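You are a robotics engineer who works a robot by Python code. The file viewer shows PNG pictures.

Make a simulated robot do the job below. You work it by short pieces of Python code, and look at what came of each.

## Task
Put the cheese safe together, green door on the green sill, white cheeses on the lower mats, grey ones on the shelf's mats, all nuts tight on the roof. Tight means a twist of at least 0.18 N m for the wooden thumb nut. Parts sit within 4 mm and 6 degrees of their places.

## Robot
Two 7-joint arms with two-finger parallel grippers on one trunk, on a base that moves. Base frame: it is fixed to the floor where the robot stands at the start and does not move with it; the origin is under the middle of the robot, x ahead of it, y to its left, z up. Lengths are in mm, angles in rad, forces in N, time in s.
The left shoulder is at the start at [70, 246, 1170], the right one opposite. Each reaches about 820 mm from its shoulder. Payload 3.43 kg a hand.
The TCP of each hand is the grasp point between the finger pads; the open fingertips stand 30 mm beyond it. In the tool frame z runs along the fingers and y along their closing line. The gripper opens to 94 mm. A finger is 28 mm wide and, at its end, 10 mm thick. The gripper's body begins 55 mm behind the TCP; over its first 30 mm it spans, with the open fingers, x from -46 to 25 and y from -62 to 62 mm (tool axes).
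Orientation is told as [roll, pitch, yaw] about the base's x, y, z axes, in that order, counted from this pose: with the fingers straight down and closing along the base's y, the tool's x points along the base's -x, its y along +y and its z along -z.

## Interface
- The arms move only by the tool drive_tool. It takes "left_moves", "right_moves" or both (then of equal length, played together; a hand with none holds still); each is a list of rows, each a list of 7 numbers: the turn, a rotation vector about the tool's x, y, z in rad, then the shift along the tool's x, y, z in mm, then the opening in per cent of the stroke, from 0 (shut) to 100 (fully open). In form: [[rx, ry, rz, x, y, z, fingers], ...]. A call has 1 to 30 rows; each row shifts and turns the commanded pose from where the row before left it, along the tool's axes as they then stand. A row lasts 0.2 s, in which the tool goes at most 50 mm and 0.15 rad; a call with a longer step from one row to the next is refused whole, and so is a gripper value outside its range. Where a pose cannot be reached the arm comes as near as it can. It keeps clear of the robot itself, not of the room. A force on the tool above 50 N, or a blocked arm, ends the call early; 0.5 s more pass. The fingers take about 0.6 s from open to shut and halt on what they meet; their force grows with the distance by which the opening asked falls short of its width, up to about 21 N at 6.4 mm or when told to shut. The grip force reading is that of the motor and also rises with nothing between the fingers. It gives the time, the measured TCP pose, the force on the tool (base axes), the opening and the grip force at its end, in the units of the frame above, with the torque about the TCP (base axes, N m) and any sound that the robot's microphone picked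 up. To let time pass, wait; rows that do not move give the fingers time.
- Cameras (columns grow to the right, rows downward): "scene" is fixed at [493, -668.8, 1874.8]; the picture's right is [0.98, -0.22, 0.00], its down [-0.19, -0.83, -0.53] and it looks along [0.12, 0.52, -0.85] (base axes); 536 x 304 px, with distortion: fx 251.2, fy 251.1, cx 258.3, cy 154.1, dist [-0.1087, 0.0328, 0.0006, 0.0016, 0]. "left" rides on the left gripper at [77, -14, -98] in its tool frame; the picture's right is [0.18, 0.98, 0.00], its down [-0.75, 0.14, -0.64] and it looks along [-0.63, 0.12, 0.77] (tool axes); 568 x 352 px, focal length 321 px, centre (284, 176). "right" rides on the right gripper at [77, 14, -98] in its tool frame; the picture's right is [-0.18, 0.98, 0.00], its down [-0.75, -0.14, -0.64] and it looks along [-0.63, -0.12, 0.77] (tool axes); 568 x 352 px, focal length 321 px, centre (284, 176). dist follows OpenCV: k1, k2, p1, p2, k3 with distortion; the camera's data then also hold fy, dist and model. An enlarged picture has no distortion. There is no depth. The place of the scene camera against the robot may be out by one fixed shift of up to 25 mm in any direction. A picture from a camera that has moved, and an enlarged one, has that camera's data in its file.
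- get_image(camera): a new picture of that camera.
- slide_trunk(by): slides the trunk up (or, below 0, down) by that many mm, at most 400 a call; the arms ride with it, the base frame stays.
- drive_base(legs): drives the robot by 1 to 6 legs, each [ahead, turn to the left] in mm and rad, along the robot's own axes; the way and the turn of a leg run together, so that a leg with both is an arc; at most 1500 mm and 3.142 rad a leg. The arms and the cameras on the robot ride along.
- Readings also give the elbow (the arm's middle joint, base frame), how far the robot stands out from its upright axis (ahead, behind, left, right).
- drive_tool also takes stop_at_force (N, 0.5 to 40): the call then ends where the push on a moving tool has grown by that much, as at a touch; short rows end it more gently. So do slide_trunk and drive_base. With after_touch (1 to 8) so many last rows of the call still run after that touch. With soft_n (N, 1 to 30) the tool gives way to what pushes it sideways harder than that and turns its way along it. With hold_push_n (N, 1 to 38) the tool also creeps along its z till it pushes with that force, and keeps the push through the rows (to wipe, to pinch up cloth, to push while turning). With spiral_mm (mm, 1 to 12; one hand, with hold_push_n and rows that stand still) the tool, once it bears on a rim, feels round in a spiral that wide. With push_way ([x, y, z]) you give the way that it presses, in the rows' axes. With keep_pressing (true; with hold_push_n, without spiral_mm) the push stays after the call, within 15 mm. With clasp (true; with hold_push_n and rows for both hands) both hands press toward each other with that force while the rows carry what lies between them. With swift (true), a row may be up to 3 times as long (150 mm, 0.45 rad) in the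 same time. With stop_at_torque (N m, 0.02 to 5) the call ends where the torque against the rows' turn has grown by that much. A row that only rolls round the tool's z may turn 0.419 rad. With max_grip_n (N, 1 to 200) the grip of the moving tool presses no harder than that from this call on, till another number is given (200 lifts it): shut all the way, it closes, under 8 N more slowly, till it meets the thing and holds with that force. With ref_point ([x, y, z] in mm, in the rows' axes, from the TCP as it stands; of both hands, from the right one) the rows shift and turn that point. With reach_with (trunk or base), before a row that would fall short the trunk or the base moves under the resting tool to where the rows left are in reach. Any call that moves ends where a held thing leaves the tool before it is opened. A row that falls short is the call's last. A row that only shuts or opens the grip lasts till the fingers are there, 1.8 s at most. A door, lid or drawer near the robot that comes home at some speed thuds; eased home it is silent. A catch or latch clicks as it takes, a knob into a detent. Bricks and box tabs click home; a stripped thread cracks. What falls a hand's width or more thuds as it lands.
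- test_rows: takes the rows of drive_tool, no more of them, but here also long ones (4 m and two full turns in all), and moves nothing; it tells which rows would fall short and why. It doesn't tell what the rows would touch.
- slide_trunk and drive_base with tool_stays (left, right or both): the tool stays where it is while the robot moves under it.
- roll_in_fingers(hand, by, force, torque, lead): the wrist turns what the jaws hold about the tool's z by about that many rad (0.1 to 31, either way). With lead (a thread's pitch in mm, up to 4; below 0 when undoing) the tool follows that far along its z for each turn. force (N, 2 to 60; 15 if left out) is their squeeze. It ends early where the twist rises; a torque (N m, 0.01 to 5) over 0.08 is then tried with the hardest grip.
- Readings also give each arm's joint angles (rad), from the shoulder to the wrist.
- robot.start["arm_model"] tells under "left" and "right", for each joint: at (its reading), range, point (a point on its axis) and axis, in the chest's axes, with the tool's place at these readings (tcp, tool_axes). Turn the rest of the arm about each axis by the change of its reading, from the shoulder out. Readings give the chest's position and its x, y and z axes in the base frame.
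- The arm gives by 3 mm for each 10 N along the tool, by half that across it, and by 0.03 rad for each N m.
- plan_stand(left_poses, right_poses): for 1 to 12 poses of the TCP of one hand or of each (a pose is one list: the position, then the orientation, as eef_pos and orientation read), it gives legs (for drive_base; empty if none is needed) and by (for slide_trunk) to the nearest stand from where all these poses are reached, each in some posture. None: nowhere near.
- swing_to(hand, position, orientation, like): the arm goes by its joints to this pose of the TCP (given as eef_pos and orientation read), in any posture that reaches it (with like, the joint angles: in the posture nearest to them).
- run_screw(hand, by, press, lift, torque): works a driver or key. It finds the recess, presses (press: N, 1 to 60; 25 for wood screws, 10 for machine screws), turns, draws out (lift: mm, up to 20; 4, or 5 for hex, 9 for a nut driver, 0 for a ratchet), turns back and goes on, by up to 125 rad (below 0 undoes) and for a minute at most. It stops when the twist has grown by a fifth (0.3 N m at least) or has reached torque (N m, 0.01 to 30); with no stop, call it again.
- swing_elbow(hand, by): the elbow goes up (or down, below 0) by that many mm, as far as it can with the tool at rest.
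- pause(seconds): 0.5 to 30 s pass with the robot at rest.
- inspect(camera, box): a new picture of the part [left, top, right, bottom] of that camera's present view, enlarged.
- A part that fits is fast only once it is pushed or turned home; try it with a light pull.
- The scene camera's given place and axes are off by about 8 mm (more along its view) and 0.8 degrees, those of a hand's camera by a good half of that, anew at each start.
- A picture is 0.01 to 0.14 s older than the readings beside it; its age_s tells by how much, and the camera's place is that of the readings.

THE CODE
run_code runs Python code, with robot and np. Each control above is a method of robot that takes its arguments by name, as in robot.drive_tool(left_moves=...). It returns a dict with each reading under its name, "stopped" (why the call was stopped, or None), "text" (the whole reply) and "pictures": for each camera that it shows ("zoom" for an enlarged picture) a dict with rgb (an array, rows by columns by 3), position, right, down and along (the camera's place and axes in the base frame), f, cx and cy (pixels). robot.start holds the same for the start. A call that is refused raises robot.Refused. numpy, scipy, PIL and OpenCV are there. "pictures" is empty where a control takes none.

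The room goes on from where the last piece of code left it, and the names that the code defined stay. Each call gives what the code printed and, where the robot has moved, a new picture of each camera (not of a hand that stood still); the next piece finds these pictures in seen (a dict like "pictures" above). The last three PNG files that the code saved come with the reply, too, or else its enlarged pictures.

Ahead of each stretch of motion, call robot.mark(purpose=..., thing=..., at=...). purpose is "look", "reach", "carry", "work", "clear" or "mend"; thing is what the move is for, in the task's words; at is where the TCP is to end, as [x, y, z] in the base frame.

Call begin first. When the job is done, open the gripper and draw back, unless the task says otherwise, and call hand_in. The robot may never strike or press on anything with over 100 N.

Request:
begin()

```text
The code runs in /workdir/runs/start0.
t: 0.0
left_eef_pos: [559.2, 186.7, 1182.6]
left_orientation: [0.002, 0.0, 0.0]
left_ft_force: [-0.2, 0.5, 0.0]
left_ft_torque: [-0.01, 0.02, 0.0]
left_grip_width: 94.0
left_grip_force: 0.1
left_joint angles: [2.648, 0.044, 0.227, 1.297, 0.344, -1.639, 0.702]
left_elbow: [231.9, 251.5, 1410.9]
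right_eef_pos: [400.9, -134.6, 1206.8]
right_orientation: [0.001, -0.001, 0.0]
right_ft_force: [0.2, 0.1, 0.0]
right_ft_torque: [0.0, 0.01, -0.03]
right_grip_width: 93.9
right_grip_force: 0.0
right_joint angles: [2.602, 0.677, 1.082, 1.883, 1.73, 1.934, -2.758]
right_elbow: [205.9, -409.7, 1372.8]
trunk travel left (down, up): [-750.0, 90.0]
robot x, y, heading: [3.8, -0.2, -0.001]
stands out: [620.0, 272.0, 310.0, 482.0]
chest position: [0.5, 0.5, 1169.9]
chest axes: [[1.0, 0.0, -0.0001], [0.0, 1.0, 0.0], [0.0001, 0.0, 1.0]]
at 0 s; pictures: scene, right, left
```

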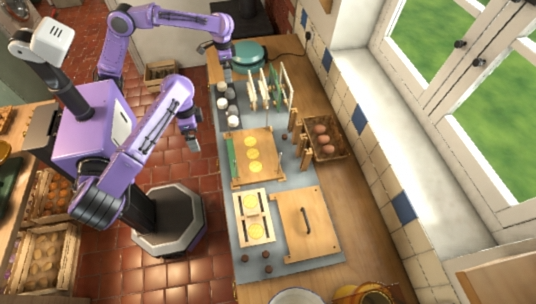

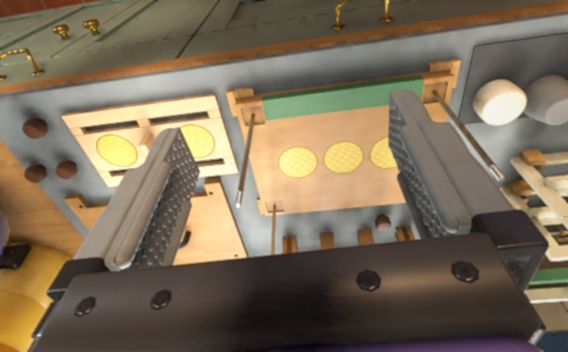

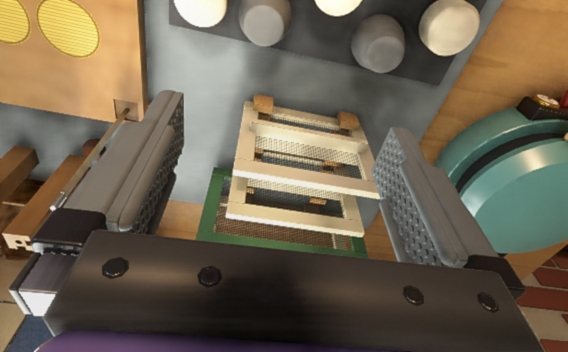

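```python
import numpy as np, cv2, json
from PIL import Image
print(robot.start.keys())
for k,p in robot.start['pictures'].items():
    print(k,{a:(b if a!='rgb' else b.shape) for a,b in p.items()})
print(robot.start['arm_model'])
r=robot.inspect(camera='scene',box=[200,30,360,160])
r2=robot.inspect(camera='scene',box=[210,100,360,200])
r3=robot.inspect(camera='scene',box=[210,175,360,290])
print(r['text'])
```

```text
dict_keys(['stopped', 'text', 't', 'left_eef_pos', 'left_orientation', 'left_ft_force', 'left_ft_torque', 'left_grip_width', 'left_grip_force', 'left_joint angles', 'left_elbow', 'right_eef_pos', 'right_orientation', 'right_ft_force', 'right_ft_torque', 'right_grip_width', 'right_grip_force', 'right_joint angles', 'right_elbow', 'trunk travel left (down, up)', 'robot x, y, heading', 'stands out', 'chest position', 'chest axes', 'pictures', 'arm_model'])
scene {'position': array([ 493. , -668.8, 1874.8]), 'right': array([ 0.9754, -0.2203,  0.    ]), 'down': array([-0.1869, -0.8279, -0.5288]), 'along': array([ 0.1165,  0.5158, -0.8488]), 'f': 251.2, 'cx': 258.3, 'cy': 154.1, 'fy': 251.1, 'dist': array([-0.1087,  0.0328,  0.0006,  0.0016,  0.    ]), 'model': 'radial', 'age_s': 0.019, 'rgb': (304, 536, 3)}
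right {'position': array([ 325.3, -120.4, 1305.7]), 'right': array([ 0.1839,  0.9829, -0.    ]), 'down': array([ 0.7532, -0.1409,  0.6425]), 'along': array([ 0.6315, -0.1181, -0.7663]), 'f': 321.3, 'cx': 284.0, 'cy': 176.0, 'age_s': 0.054, 'rgb': (352, 568, 3)}
left {'position': array([ 482.5,  172.7, 1279.3]), 'right': array([-1.838e-01,  9.830e-01,  9.000e-04]), 'down': array([0.754 , 0.1403, 0.6418]), 'along': array([ 0.6307,  0.1187, -0.7669]), 'f': 321.3, 'cx': 284.0, 'cy': 176.0, 'age_s': 0.05, 'rgb': (352, 568, 3)}
{'left': {'at': [2.64749, 0.04433, 0.22724, 1.2973, 0.34313, -1.63904, 0.70232], 'range': [[-1.15192, 2.96706], [-0.40143, 2.56563], [-2.56563, 2.56563], [0.03491, 2.51327], [-2.86234, 2.86234], [-2.86234, 2.86234], [-3.00197, 3.00197]], 'point': [[69.8, 177.1, 0.1], [69.8, 246.3, 0.1], [111.0, 250.2, 76.5], [232.5, 252.5, 241.3], [341.7, 233.6, 248.8], [559.7, 187.1, 203.6], [559.8, 187.1, 148.6]], 'axis': [[0.0, -1.0, 0.0], [-0.8805, 0.0, 0.4741], [-0.4736, -0.0443, -0.8796], [0.1779, 0.9733, -0.1448], [-0.9584, 0.2048, 0.1987], [-0.5595, -0.6611, 0.4999], [-0.0004, -0.0001, 1.0]], 'slides': [False, False, False, False, False, False, False], 'tcp': [559.8, 187.1, 13.6], 'tool_axes': [[-1.0, -0.0001, -0.0004], [-0.0001, 1.0, 0.0001], [0.0004, 0.0001, -1.0]]}, 'right': {'at': [2.60194, 0.67806, 1.08193, 1.88356, 1.72997, 1.93417, -2.75832], 'range': [[-1.15192, 2.96706], [-0.40143, 2.56563], [-2.56563, 2.56563], [0.03491, 2.51327], [-2.86234, 2.86234], [-2.86234, 2.86234], [-3.00197, 3.00197]], 'point': [[69.8, -177.0, 0.1], [69.8, -246.2, 0.1], [104.6, -300.7, 58.1], [206.1, -407.4, 200.5], [280.5, -328.2, 223.3], [401.2, -135.5, 227.1], [401.2, -135.5, 172.1]], 'axis': [[0.0, -1.0, 0.0], [0.8579, 0.0, -0.5138], [0.4001, -0.6272, 0.6682], [-0.6061, 0.3658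, 0.7063], [0.531, 0.8472, 0.0168], [-0.324, 0.8033, -0.4997], [-0.0001, 0.0005, -1.0]], 'slides': [False, False, False, False, False, False, False], 'tcp': [401.2, -135.4, 37.1], 'tool_axes': [[-1.0, -0.0001, 0.0001], [-0.0001, 1.0, 0.0005], [-0.0001, 0.0005, -1.0]]}}
2.26 times; it has an f, cx and cy of its own
at 0 s; pictures: 002_zoom.png, 003_zoom.png, 004_zoom.png
```

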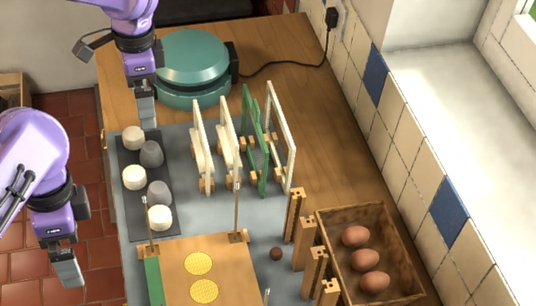

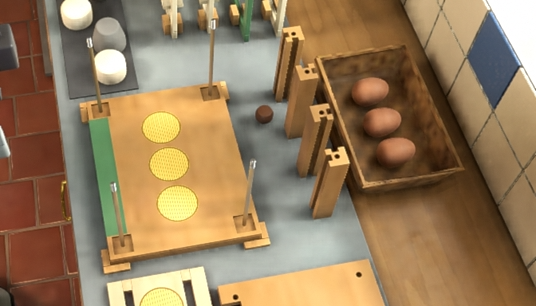

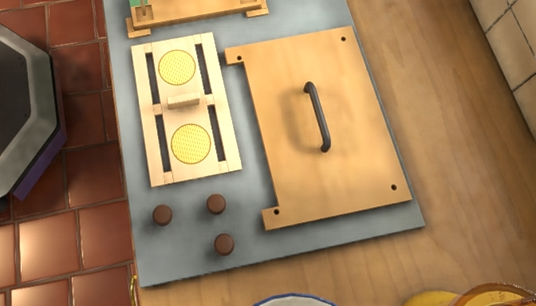

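```python
def zoom(cam,box,name=None,scale=2):
    r=robot.inspect(camera=cam,box=box)
    p=r['pictures']['zoom']
    if name:
        im=Image.fromarray(p['rgb']); im=im.resize((im.width*scale,im.height*scale),Image.BICUBIC); im.save(name)
    return p
Z={}
Z['posts']=zoom('scene',[262,100,342,175],'a.png')
Z['panels']=zoom('scene',[232,55,312,120],'b.png')
Z['base']=zoom('scene',[215,115,300,195],'c.png')
for k,p in Z.items(): print(k,{a:(b if a!='rgb' else b.shape) for a,b in p.items()})
```

```text
posts {'position': array([ 493. , -668.8, 1874.8]), 'right': array([ 0.9754, -0.2203,  0.    ]), 'down': array([-0.1869, -0.8279, -0.5288]), 'along': array([ 0.1165,  0.5158, -0.8488]), 'f': 1011.1, 'cx': 89.3, 'cy': 221.3, 'age_s': 0.019, 'rgb': (306, 536, 3)}
panels {'position': array([ 493. , -668.8, 1874.8]), 'right': array([ 0.9754, -0.2203,  0.    ]), 'down': array([-0.1869, -0.8279, -0.5288]), 'along': array([ 0.1165,  0.5158, -0.8488]), 'f': 1146.8, 'cx': 204.4, 'cy': 462.2, 'age_s': 0.019, 'rgb': (306, 536, 3)}
base {'position': array([ 493. , -668.8, 1874.8]), 'right': array([ 0.9754, -0.2203,  0.    ]), 'down': array([-0.1869, -0.8279, -0.5288]), 'along': array([ 0.1165,  0.5158, -0.8488]), 'f': 955.2, 'cx': 271.2, 'cy': 149.6, 'age_s': 0.019, 'rgb': (306, 536, 3)}
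at 0 s; pictures: a.png, b.png, c.png
```

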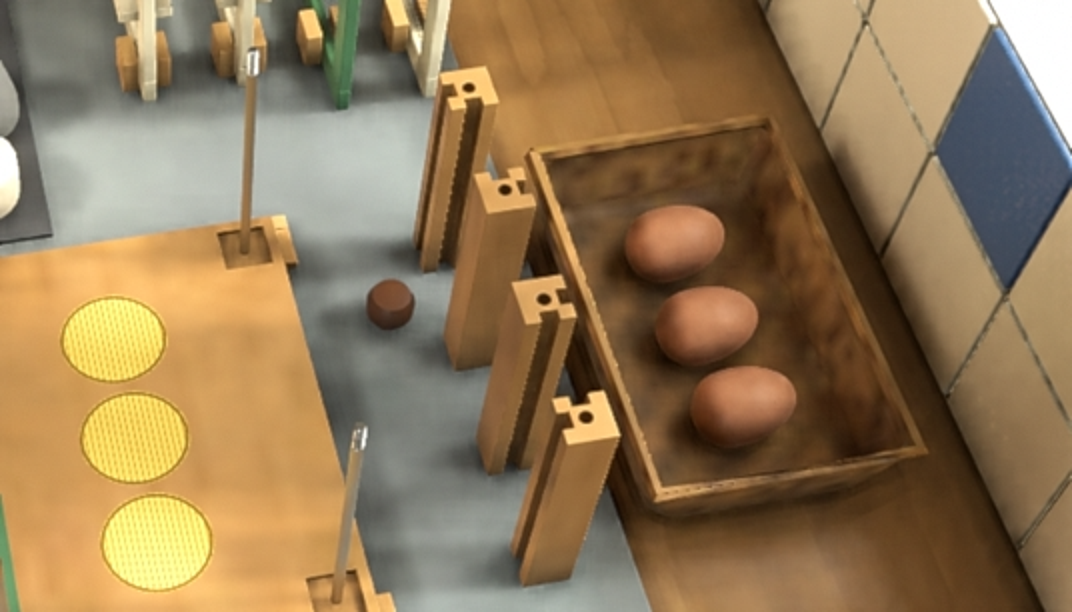

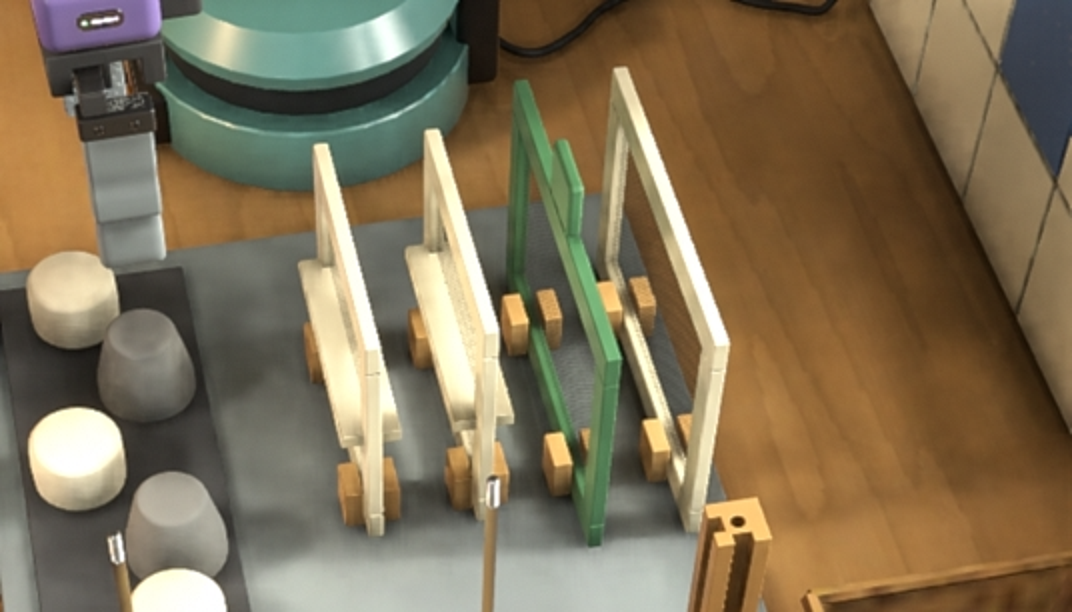

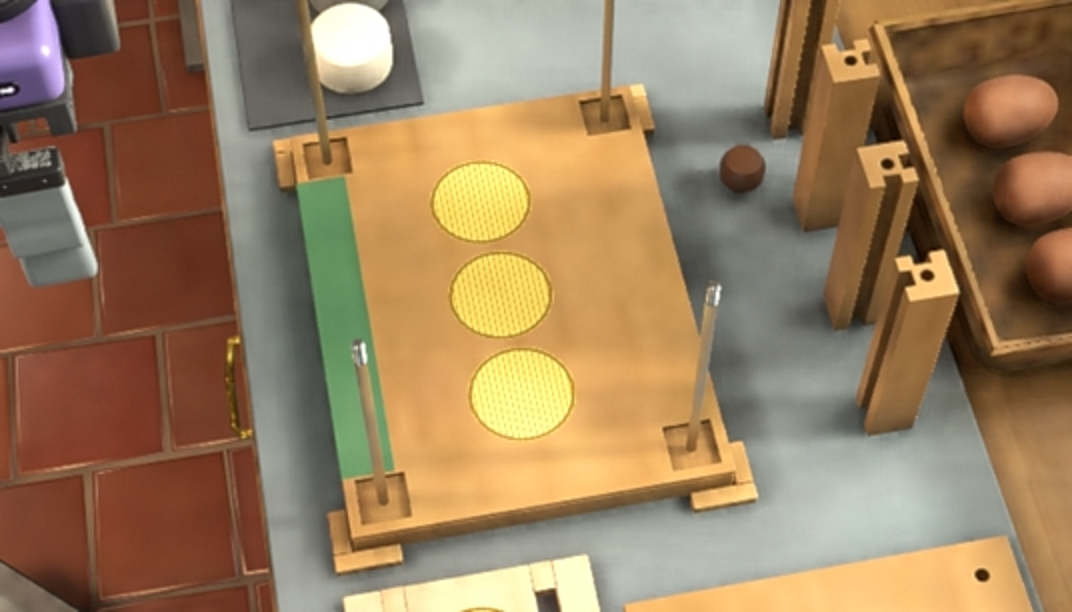

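```python
Z['r1']=zoom('right',[215,70,345,235],'a.png')
Z['r2']=zoom('right',[330,40,510,260],'b.png')
Z['r3']=zoom('right',[10,80,250,260],'c.png')
```

```text
at 0 s; pictures: a.png, b.png, c.png
```

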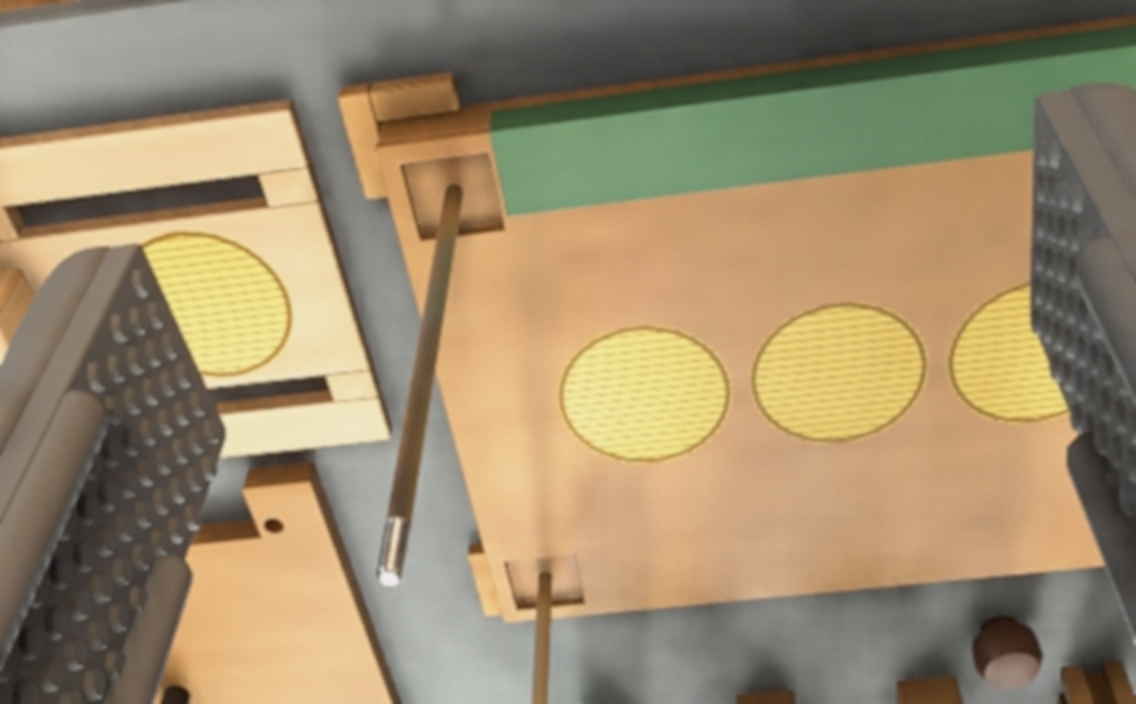

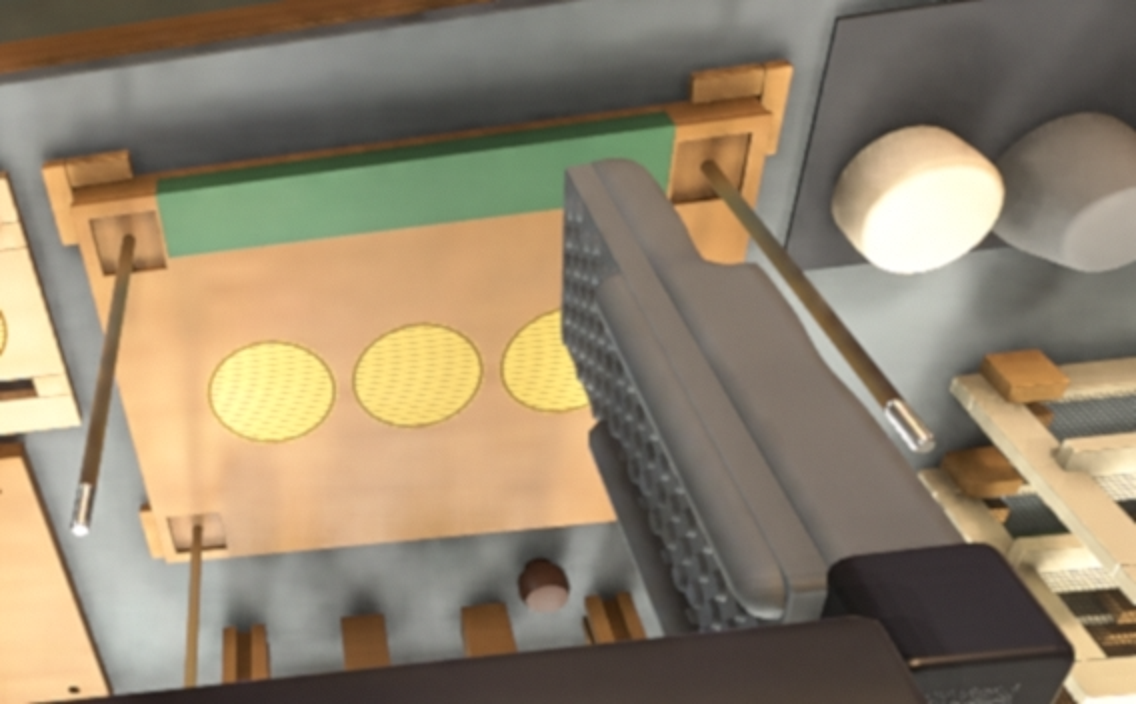

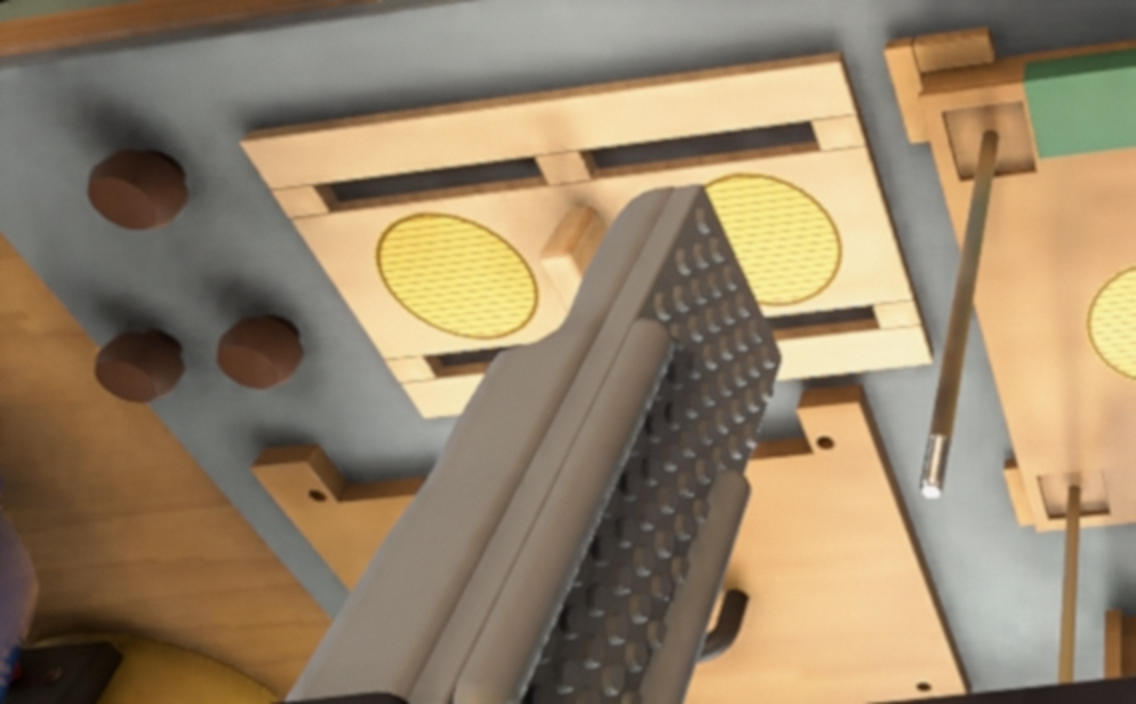

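```python
Z['l1']=zoom('left',[180,85,400,265],'a.png')
Z['l2']=zoom('left',[160,0,500,110],'b.png')
Z['l3']=zoom('left',[0,80,170,290],'c.png')
```

```text
at 0 s; pictures: a.png, b.png, c.png
```

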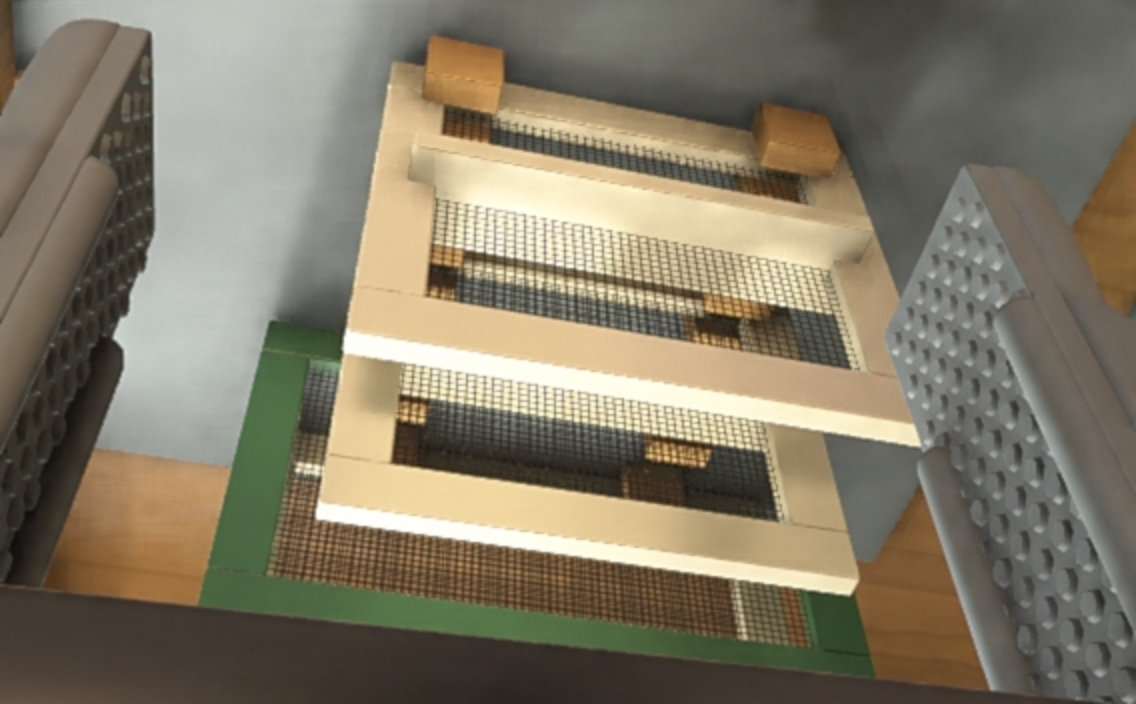

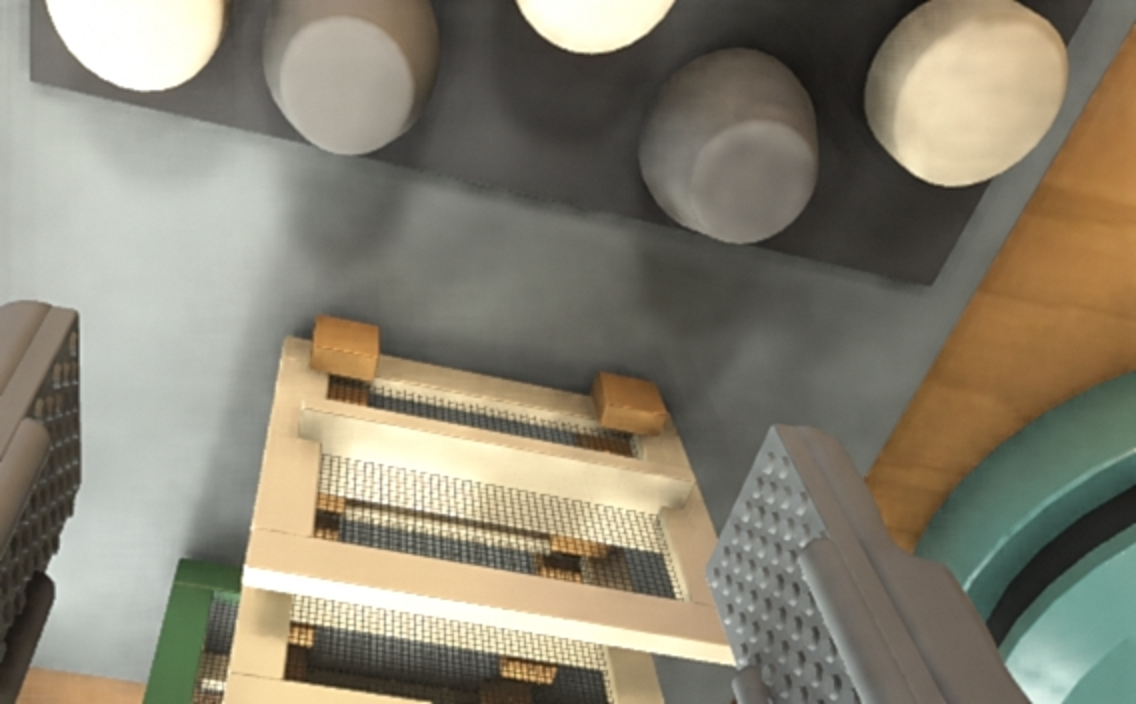

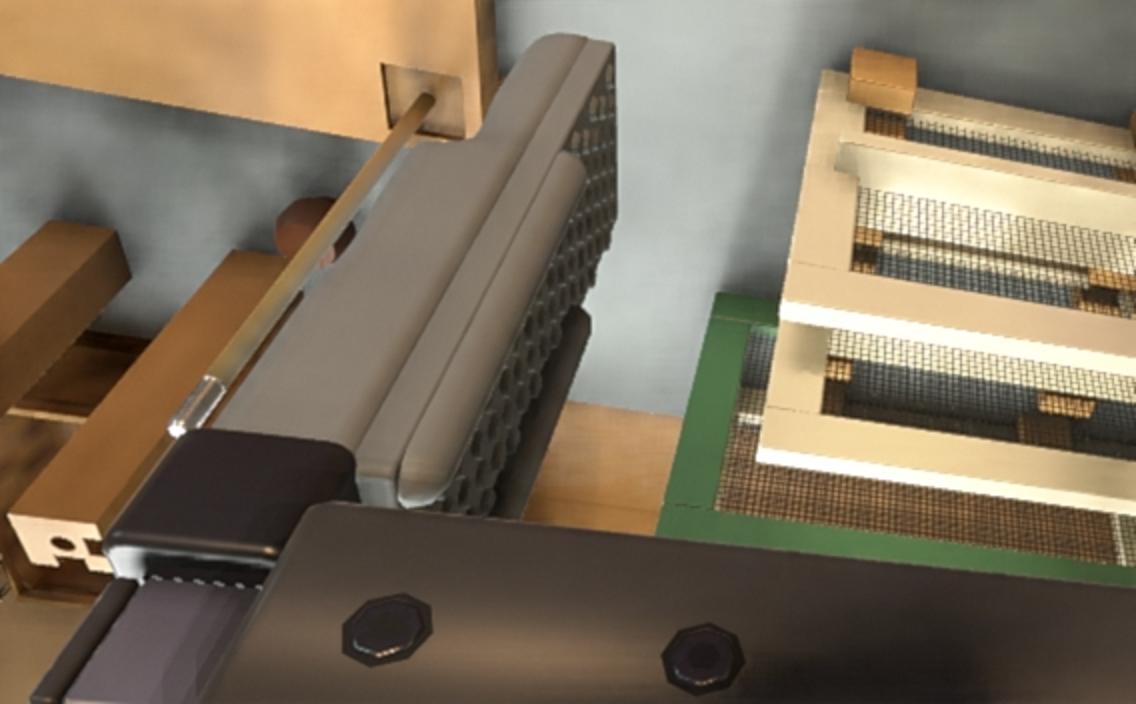

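```python
from scipy.spatial.transform import Rotation as Rot
from scipy.optimize import least_squares
np.set_printoptions(precision=2,suppress=True,linewidth=160)
def ray(p,u,v,s=1):
    # u,v in a picture shown at scale s (pixel centre convention kept)
    u=(u+0.5)/s-0.5; v=(v+0.5)/s-0.5
    x=(u-p['cx'])/p['f']; y=(v-p['cy'])/p.get('fy',p['f'])
    if 'dist' in p:
        K=np.array([[p['f'],0,p['cx']],[0,p['fy'],p['cy']],[0,0,1]])
        x,y=cv2.undistortPoints(np.array([[[u,v]]],float),K,np.array(p['dist'])).ravel()
    d=p['right']*x+p['down']*y+p['along']
    return np.array(p['position'],float),d/np.linalg.norm(d)
def onz(p,u,v,z,s=1):
    o,d=ray(p,u,v,s); return o+d*(z-o[2])/d[2]
def tri(*rays):
    A=np.zeros((3,3));b=np.zeros(3)
    for o,d in rays:
        M=np.eye(3)-np.outer(d,d);A+=M;b+=M@o
    X=np.linalg.solve(A,b)
    return X,[float(np.linalg.norm((np.eye(3)-np.outer(d,d))@(X-o))) for o,d in rays]
def proj(p,X,s=1):
    d=np.asarray(X,float)-p['position']
    x=d@p['right']/(d@p['along']); y=d@p['down']/(d@p['along'])
    if 'dist' in p:
        k1,k2,p1,p2,k3=p['dist'];r2=x*x+y*y;k=1+k1*r2+k2*r2**2+k3*r2**3
        x,y=x*k+2*p1*x*y+p2*(r2+2*x*x),y*k+p1*(r2+2*y*y)+2*p2*x*y
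    return np.array([(p['f']*x+p['cx']+0.5)*s-0.5,(p.get('fy',p['f'])*y+p['cy']+0.5)*s-0.5]).T
B=Z['base']
pts={'rodFR_bot':[(B,384,503),(Z['r1'],455,188),(Z['r2'],128,238)],
'rodFR_top':[(B,360,345),(Z['r1'],389,577)],
'rodFL_bot':[(B,327,162),(Z['r2'],708,165)],
'rodFL_top':[(Z['panels'],115,538),(Z['r2'],924,441)],
'rodBR_bot':[(B,691,449),(Z['r1'],545,574)],
'rodBL_bot':[(B,604,121),(Z['l3'],427,98)],
'rodBL_top':[(Z['posts'],254,52),(Z['l3'],177,429)],
'mat1':[(B,522,394),(Z['r1'],645,394)],
'mat2':[(B,501,295),(Z['r1'],839,372)],
'nut':[(B,742,168),(Z['r1'],1007,652)],
'post1top':[(Z['posts'],469,88),(Z['l3'],62,544)],
'p1_tl':[(Z['panels'],373,350),(Z['l1'],345,343)],
'p2_tl':[(Z['panels'],490,330),(Z['l1'],318,512)],
'p2_tr':[(Z['panels'],431,131),(Z['l1'],856,587)],
}
for k,v in pts.items():
    X,e=tri(*[ray(p,u,w,2) for p,u,w in v]);print(k,X,np.round(e,1))
```

```text
rodFR_bot [ 516.   -199.71  935.67] [8.9 4.6 4.3]
rodFR_top [ 513.16 -200.75 1102.67] [5. 5.]
rodFL_bot [517.39  17.95 953.82] [4.2 4.2]
rodFL_top [ 515.97   16.57 1113.95] [0.4 0.4]
rodBR_bot [ 683.56 -206.39  934.2 ] [4.3 4.3]
rodBL_bot [691.87  23.13 935.45] [5. 5.]
rodBL_top [ 691.41   26.58 1100.32] [2.9 2.9]
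mat1 [ 599.35 -155.24  941.37] [4.9 4.9]
mat2 [600.37 -91.1  944.67] [4.1 4.1]
nut [760.55 -32.16 937.05] [1.6 1.6]
post1top [ 780.99  -27.49 1090.82] [12.9 12.9]
p1_tl [ 663.52  160.46 1060.38] [2.8 2.8]
p2_tl [ 721.75  159.05 1060.82] [1. 1.]
p2_tr [ 723.67  302.45 1064.82] [1.7 1.7]
at 0 s; pictures: none, as the robot has not moved
```

```python
S0=robot.start['pictures']
sc=S0['scene']
R0=np.diag([-1.,1,-1])
def Rori(o): return Rot.from_euler('xyz',o).as_matrix()@R0
def oriR(R): return Rot.from_matrix(R@R0.T).as_euler('xyz')
AM=robot.start['arm_model']
def fk(h,q,allpts=False):
    m=AM[h];R=np.eye(3);t=np.zeros(3);P=[]
    for i in range(7):
        a=np.array(m['axis'][i]);a=a/np.linalg.norm(a);p=np.array(m['point'][i])
        P.append(R@p+t)
        Ri=Rot.from_rotvec(a*(q[i]-m['at'][i])).as_matrix()
        t=R@(p-Ri@p)+t;R=R@Ri
    T=R@np.array(m['tcp'])+t;Rt=R@np.array(m['tool_axes']).T
    return (T,Rt,np.array(P)) if allpts else (T,Rt)
for h in('left','right'):
    P=np.array(AM[h]['point']);print(h,np.linalg.norm(P[3]-P[1]),np.linalg.norm(P[5]-P[3]),np.linalg.norm(P[5]-AM[h]['tcp']))
Z['robot']=zoom('scene',[100,150,250,275],'a.png')
Z['mat']=zoom('scene',[205,70,260,140],'b.png')
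Z['roof']=zoom('scene',[228,180,348,280],'c.png')
print(robot.test_rows(right_moves=[[0,0,0.3,-390,0,100,100]])['text'])
print(robot.plan_stand(right_poses=[[790,-20,1050,0,0,0],[790,-220,1050,0,0,0],[515,22,1250,0,0,0],[740,-380,980,0,0,0]],left_poses=[[845,230,1060,0,0,1.57],[540,100,960,0,0,1.57]])['text'])
for u,v in[(236,282),(222,180),(212,100)]: print(onz(sc,u,v,910))
```

```text
left 291.010601181469 335.7950118748044 190.00002631578766
right 291.07265416043464 335.7099641059228 190.00002631578766
right hand would fall short: row 1 (row 1: joint 7 at its end (1 is at the shoulder); short by 197.0 mm and 0.157 rad; no clear posture reaches the last pose from here; it does with the base 200.0 mm ahead and 0.0 to the left; with reach_with the robot looks for a place from which the rows are in reach)
legs: None
by: None
[ 432.23 -581.03  910.  ]
[ 445.61 -175.41  910.  ]
[460.81 300.23 910.  ]
at 0 s; pictures: scene, a.png, b.png, c.png
```

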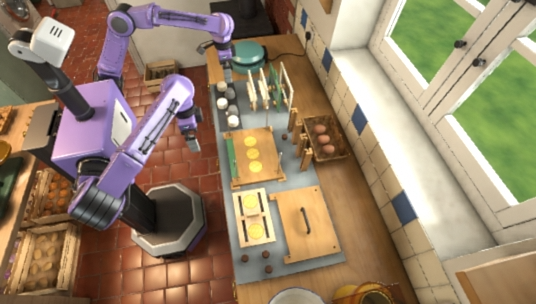

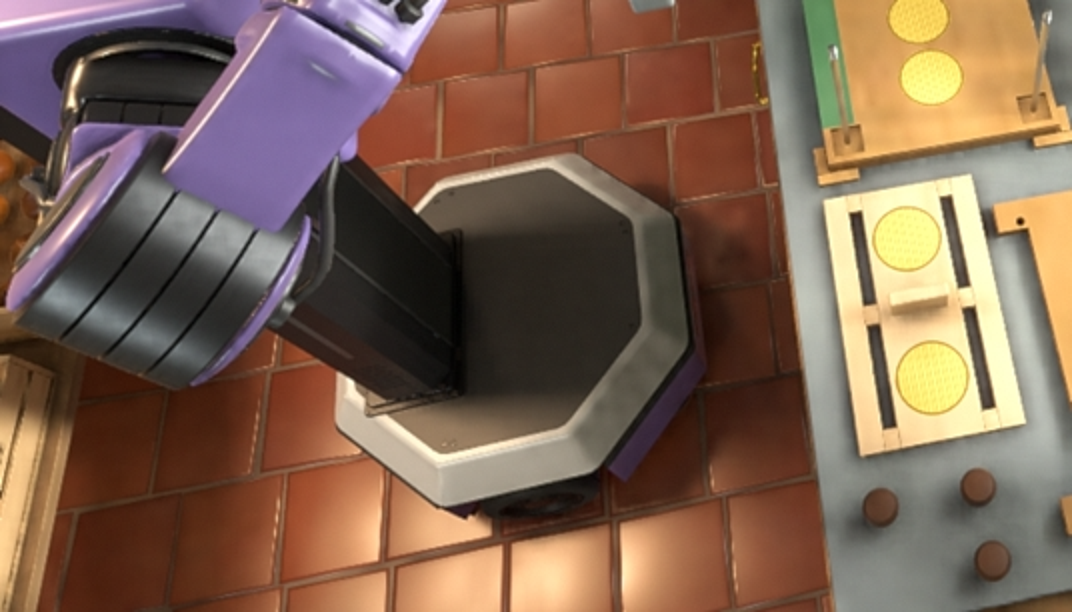

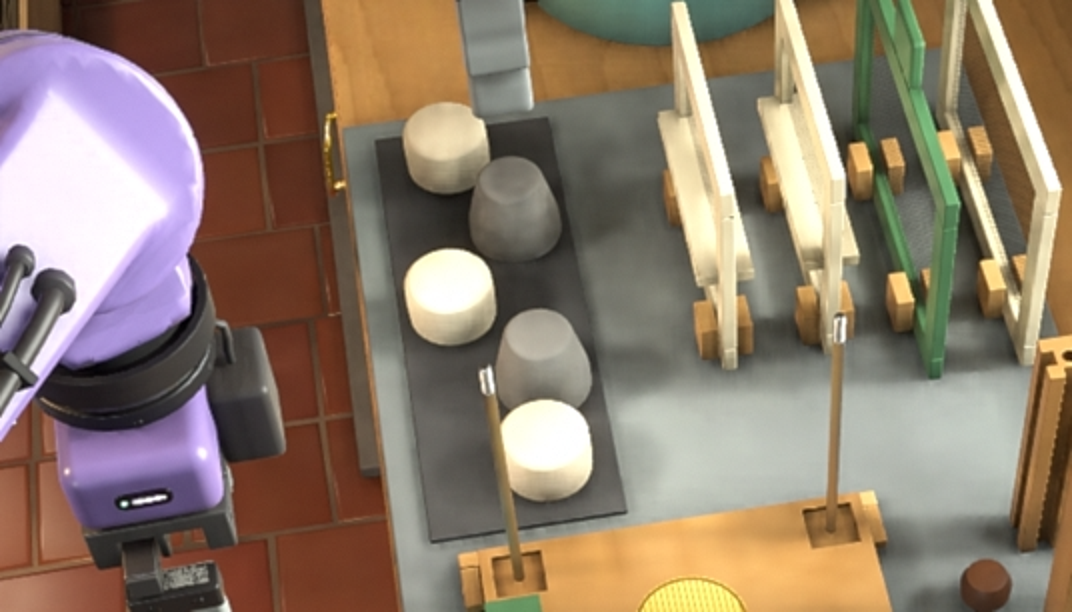

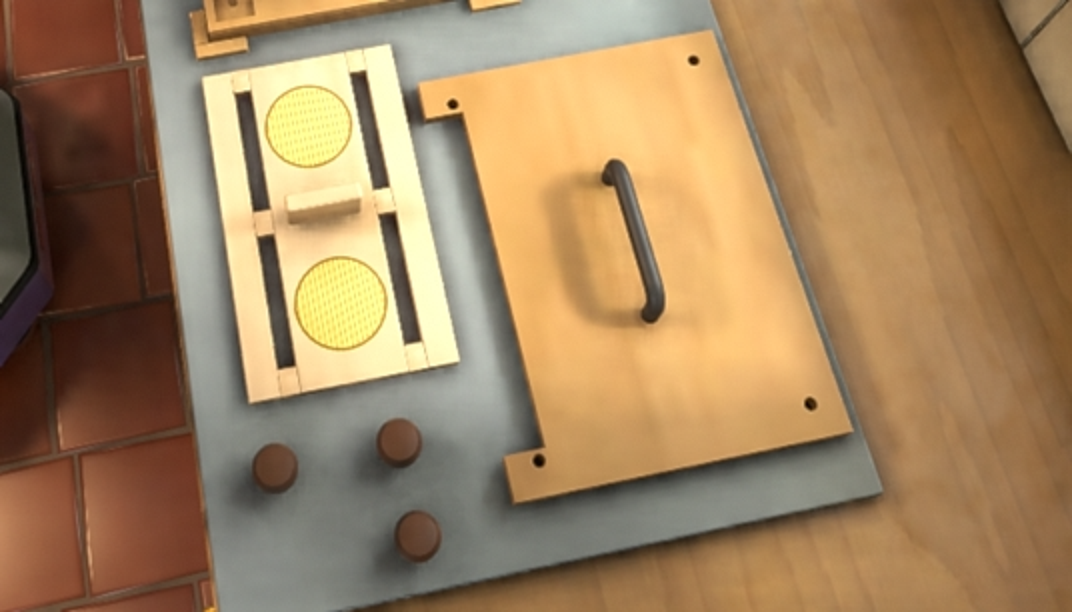

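```python
Z['sfr']=zoom('scene',[168,112,220,160],'a.png')
Z['sfl']=zoom('scene',[200,45,252,95],'b.png')
Z['rf']=zoom('right',[130,70,440,240],'c.png')
def tool2w(r,h,p): return np.array(r[h+'_eef_pos'])+Rori(r[h+'_orientation'])@np.array(p,float)
for nm,h in(('sfr','right'),('sfl','left')):
    for p in([14,-57,30],[-14,-57,30],[14,47,30],[-14,47,30]): print(nm,p,proj(Z[nm],tool2w(robot.start,h,p),2))
for p in([14,-47,30],[-14,-47,30],[14,47,30],[-14,47,30],[14,-57,30],[14,57,30]): print(p,proj(Z['rf'],tool2w(robot.start,'right',p),2))
for h in('left','right'):
    R=Rori(robot.start[h+'_orientation']);p=S0[h]
    print(h,R.T@(p['position']-robot.start[h+'_eef_pos']));print(np.round(R.T@np.array([p['right'],p['down'],p['along']]).T,4).tolist())
```

```text
sfr [14, -57, 30] [559.08 514.34]
sfr [-14, -57, 30] [665.76 494.53]
sfr [14, 47, 30] [525.5  207.69]
sfr [-14, 47, 30] [625.83 190.21]
sfl [14, -57, 30] [568.07 486.72]
sfl [-14, -57, 30] [646.38 474.51]
sfl [14, 47, 30] [523.79 294.72]
sfl [-14, 47, 30] [598.38 283.69]
[14, -47, 30] [168.63 203.56]
[-14, -47, 30] [248.94 380.91]
[14, 47, 30] [948.61  68.67]
[-14, 47, 30] [943.89 274.83]
[14, -57, 30] [ 92.67 216.7 ]
[14, 57, 30] [1039.32   52.98]
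left [ 76.7  -13.81 -96.73]
[[0.1838, -0.754, -0.6307], [0.983, 0.1416, 0.1172], [0.0011, -0.6415, 0.7671]]
right [ 75.5   14.3  -98.96]
[[-0.1839, -0.7538, -0.6307], [0.9829, -0.1403, -0.1189], [0.0012, -0.6419, 0.7668]]
at 0 s; pictures: a.png, b.png, c.png
```

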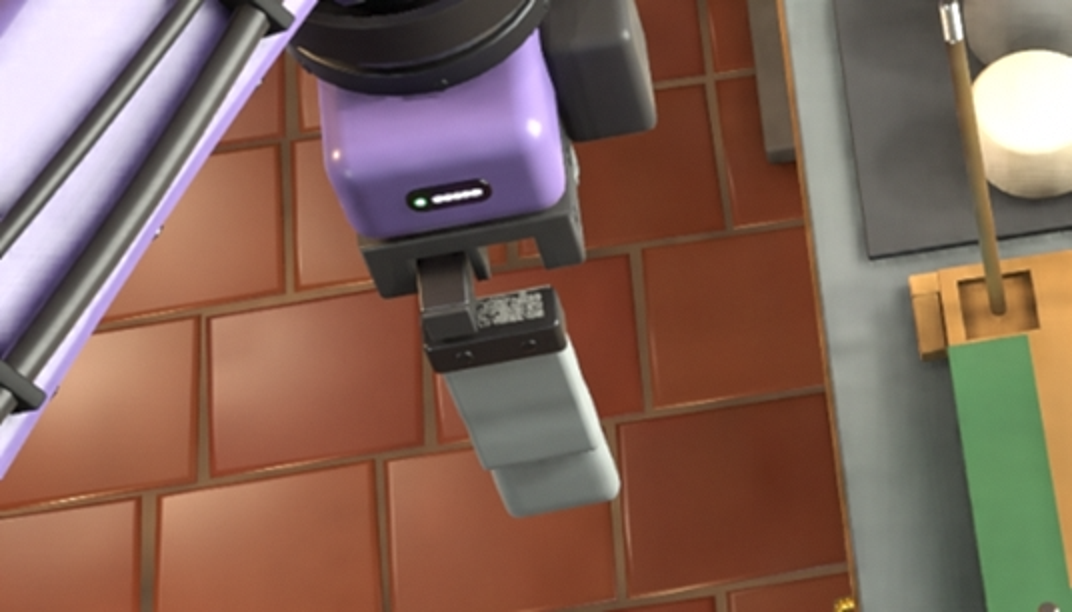

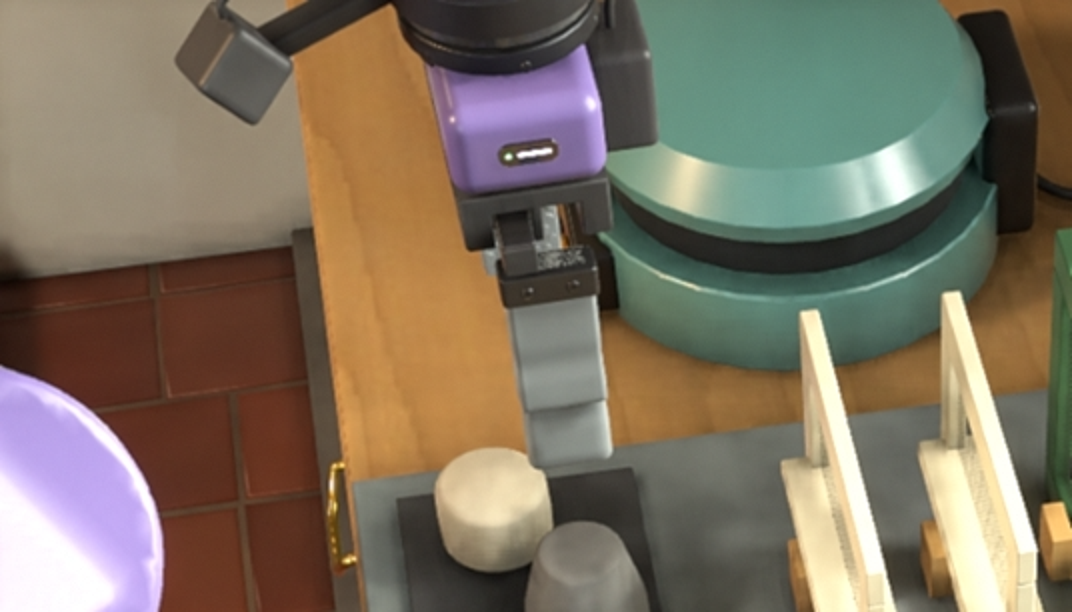

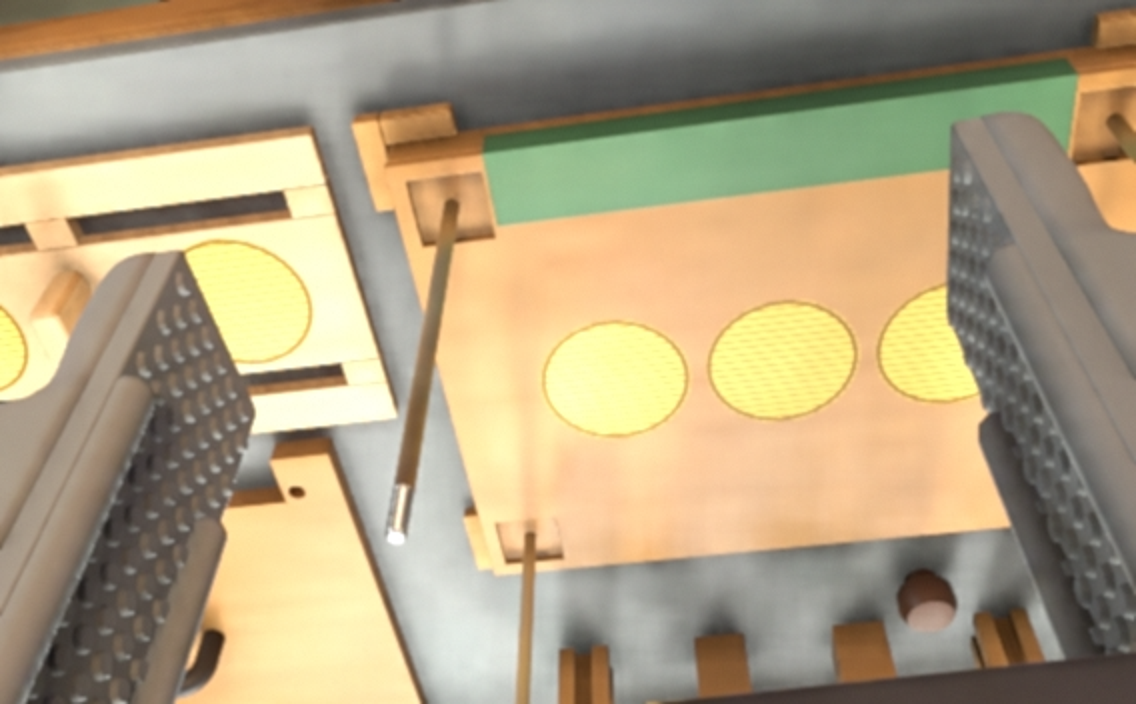

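```python
CAL={'scene':np.zeros(6),'left':np.zeros(6),'right':np.zeros(6)}
def cor(p,cam,c=None):
    c=CAL[cam] if c is None else c
    A=np.array([p['right'],p['down'],p['along']]).T
    U,_,Vt=np.linalg.svd(A);A=U@Vt
    q=dict(p);q['position']=np.array(p['position'])+A@c[:3]
    A2=A@Rot.from_rotvec(c[3:]).as_matrix()
    q['right'],q['down'],q['along']=A2.T
    return q
CAMOF={'r1':'right','r2':'right','r3':'right','rf':'right','l1':'left','l2':'left','l3':'left'}
def camof(k): return CAMOF.get(k,'scene')
OBS=[]
def ob(name,*l):
    for k,u,v in l: OBS.append((name,k,u,v))
ob('FRb',('base',384,503),('r1',455,188),('r2',128,238),('r3',990,133))
ob('FRt',('base',360,345),('r1',389,577),('r3',932,490))
ob('FLb',('base',327,162),('r2',708,165),('mat',518,578))
ob('FLt',('panels',115,538),('r2',924,441),('mat',487,372))
ob('BRb',('base',691,449),('r1',545,574))
ob('BRt',('base',713,288),('posts',360,429))
ob('BLb',('base',604,121),('l3',427,98),('mat',831,529))
ob('BLt',('posts',254,52),('l3',177,429),('mat',840,319))
ob('mat1',('base',522,394),('r1',645,394))
ob('mat2',('base',501,295),('r1',839,372))
ob('post1',('posts',469,88),('l3',62,544))
ob('p1_tl',('panels',373,350),('l1',345,343))
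ob('p2_tl',('panels',490,330),('l1',318,512))
ob('p2_tr',('panels',431,131),('l1',856,587))
ob('slate_br',('mat',626,512),('l2',31,80),('r2',785,272))
ob('slate_bl',('mat',549,118),('l2',932,284))
ob('slate_fr',('mat',431,540),('r2',837,17))
ob('sill_r',('base',394,469),('r1',507,215))
ob('sill_l',('base',345,177),('r2',667,205))
ob('shelf_fl',('roof',203,78),('r3',840,60))
ob('shelf_fr',('roof',250,401),('r3',242,141))
ob('shelf_bl',('roof',391,44),('r3',932,363))
ob('shelf_br',('roof',459,361),('r3',424,417))
ob('roofFL',('roof',453,104),('r3',825,442))
ob('roofFR',('roof',539,460),('r3',317,495))
ob('roofBL',('roof',693,60),('r3',923,686))
ob('gmat_bl',('panels',625,193),('l1',868,561))
# finger points: (picture, hand, sx, sy, outer, u, v)
FOBS=[('rf','right',1,-1,0,182,252),('rf','right',-1,-1,0,254,412),('rf','right',1,1,0,951,125),('rf','right',-1,1,0,949,315),
('l1','left',1,-1,0,150,31),('l1','left',-1,-1,0,154,232),('l1','left',1,1,0,966,165),('l1','left',-1,1,0,887,334),
('sfr','right',1,-1,1,508,518),('sfr','right',-1,-1,1,620,498),('sfl','left',1,-1,1,531,468),('sfl','left',-1,-1,1,613,456)]
names=sorted({o[0] for o in OBS})
X0={n:tri(*[ray(Z[k],u,v,2) for nn,k,u,v in OBS if nn==n])[0] if n!='BRt' else np.array([690,-204,1100.]) for n in names}
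def unpack(x):
    c={'scene':x[:6],'left':x[6:12],'right':x[12:18]};w=x[18]
    return c,w,{n:x[19+3*i:22+3*i] for i,n in enumerate(names)}
def res(x):
    c,w,X=unpack(x);r=[]
    P={k:cor(Z[k],camof(k),c[camof(k)]) for k in Z}
    for n,k,u,v in OBS: r+=list((proj(P[k],X[n],2)-[u,v])/2.0)
    for k,h,sx,sy,o,u,v in FOBS:
        r+=list((proj(P[k],tool2w(robot.start,h,[sx*(14 if o else w),sy*(47+7*o),30]),2)-[u,v])/5.0)
    r+=list(c['scene']/[15,15,15,.01,.01,.01]);r+=list(c['left']/[3,3,3,.006,.006,.006]);r+=list(c['right']/[3,3,3,.006,.006,.006])
    for n in('FR','FL','BR','BL'):
        r+=list((X[n+'b']-X[n+'t'])[:2]/0.3)
        r+=[(X[n+'b'][2]-X['FRb'][2])/.3,(X[n+'t'][2]-X['FRt'][2])/.3]
    r+=list((X['FRb']+X['BLb']-X['FLb']-X['BRb'])/.3)
    r+=[(X['FLb']-X['FRb'])@(X['BRb']-X['FRb'])/200/.3]
    for g in(['mat1','mat2','sill_r','sill_l'],['slate_br','slate_bl','slate_fr'],['shelf_fl','shelf_fr','shelf_bl','shelf_br'],['roofFL','roofFR','roofBL'],['p1_tl','p2_tl','p2_tr']):
        r+=[(X[n][2]-X[g[0]][2])/.5 for n in g[1:]]
    return np.array(r)
x0=np.r_[np.zeros(18),13,np.concatenate([X0[n] for n in names])]
sol=least_squares(res,x0,loss='soft_l1',x_scale='jac')
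c,w,X=unpack(sol.x)
for k in c: print(k,c[k][:3],np.degrees(c[k][3:]));CAL[k]=c[k].copy()
print(w)
for n in names: print(n,X[n],[np.round(proj(cor(Z[k],camof(k)),X[n],2)-[u,v],0).tolist() for nn,k,u,v in OBS if nn==n])
print(res(sol.x)[2*len(OBS):2*len(OBS)+24]*5)
```

```text
scene [ 3.57 -4.63 22.7 ] [-0.2   0.22  0.39]
left [-1.73 -2.86 -3.57] [-0.14  0.13  0.34]
right [ 0.56 -6.08 -1.46] [-0.34 -0.44 -0.23]
13.235455849461541
BLb [696.06  20.73 930.92] [[1.0, -2.0], [0.0, -1.0], [-0.0, 1.0]]
BLt [ 696.11   20.78 1096.33] [[-0.0, 1.0], [-1.0, -0.0], [0.0, -1.0]]
BRb [ 687.08 -207.27  930.87] [[0.0, -0.0], [0.0, 0.0]]
BRt [ 687.03 -207.24 1096.33] [[1.0, -1.0], [0.0, 1.0]]
FLb [527.25  27.22 930.95] [[1.0, 0.0], [-0.0, -1.0], [1.0, 1.0]]
FLt [ 527.24   27.1  1096.14] [[-0.0, -0.0], [1.0, 2.0], [-2.0, -1.0]]
FRb [ 518.34 -200.73  930.88] [[-0.0, -1.0], [-2.0, 1.0], [1.0, 0.0], [0.0, 1.0]]
FRt [ 518.5  -200.81 1096.33] [[-1.0, 1.0], [1.0, -1.0], [0.0, -1.0]]
gmat_bl [878.97 394.17 908.24] [[-0.0, 2.0], [1.0, 1.0]]
mat1 [ 603.98 -155.21  935.54] [[-1.0, -0.0], [-0.0, 1.0]]
mat2 [606.51 -89.92 935.45] [[-1.0, -0.0], [-0.0, 1.0]]
p1_tl [ 671.84  159.18 1050.99] [[0.0, -2.0], [-0.0, -0.0]]
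p2_tl [ 730.87  157.03 1051.21] [[1.0, 1.0], [1.0, -1.0]]
p2_tr [ 736.26  308.34 1050.88] [[-1.0, -1.0], [-0.0, 0.0]]
post1 [ 789.48  -49.87 1068.97] [[-2.0, 73.0], [0.0, 2.0]]
roofBL [ 817.34 -311.68  924.94] [[0.0, 1.0], [0.0, -0.0]]
roofFL [ 648.7  -304.81  924.88] [[-0.0, 0.0], [0.0, 0.0]]
roofFR [ 639.83 -532.52  924.8 ] [[-0.0, -1.0], [-0.0, 0.0]]
shelf_bl [ 619.19 -250.92  920.17] [[0.0, 1.0], [0.0, -0.0]]
shelf_br [ 609.44 -466.12  920.14] [[0.0, -0.0], [-0.0, -0.0]]
shelf_fl [ 488.17 -245.12  920.13] [[0.0, -1.0], [-0.0, -0.0]]
shelf_fr [ 479.44 -459.57  920.09] [[1.0, -1.0], [-0.0, -0.0]]
sill_l [538.57  11.36 935.64] [[6.0, -2.0], [-1.0, -3.0]]
sill_r [ 527.35 -185.52  935.64] [[1.0, 1.0], [1.0, -0.0]]
slate_bl [605.96 384.52 916.55] [[-0.0, -0.0], [-0.0, 0.0]]
slate_br [593.31  70.63 916.58] [[1.0, -2.0], [0.0, -1.0], [-1.0, 0.0]]
slate_fr [484.74  73.13 916.58] [[-0.0, 2.0], [1.0, 1.0]]
[-1.12 -0.4   1.5   0.54  0.25 -0.15 -2.31 -2.54  0.26  0.57  0.14 -1.68 -0.73 -0.63 -0.9   2.04  0.62 -1.08 -1.69 -2.22 -0.02 -1.05 -1.95 -1.97]
at 0 s; pictures: none, as the robot has not moved
```

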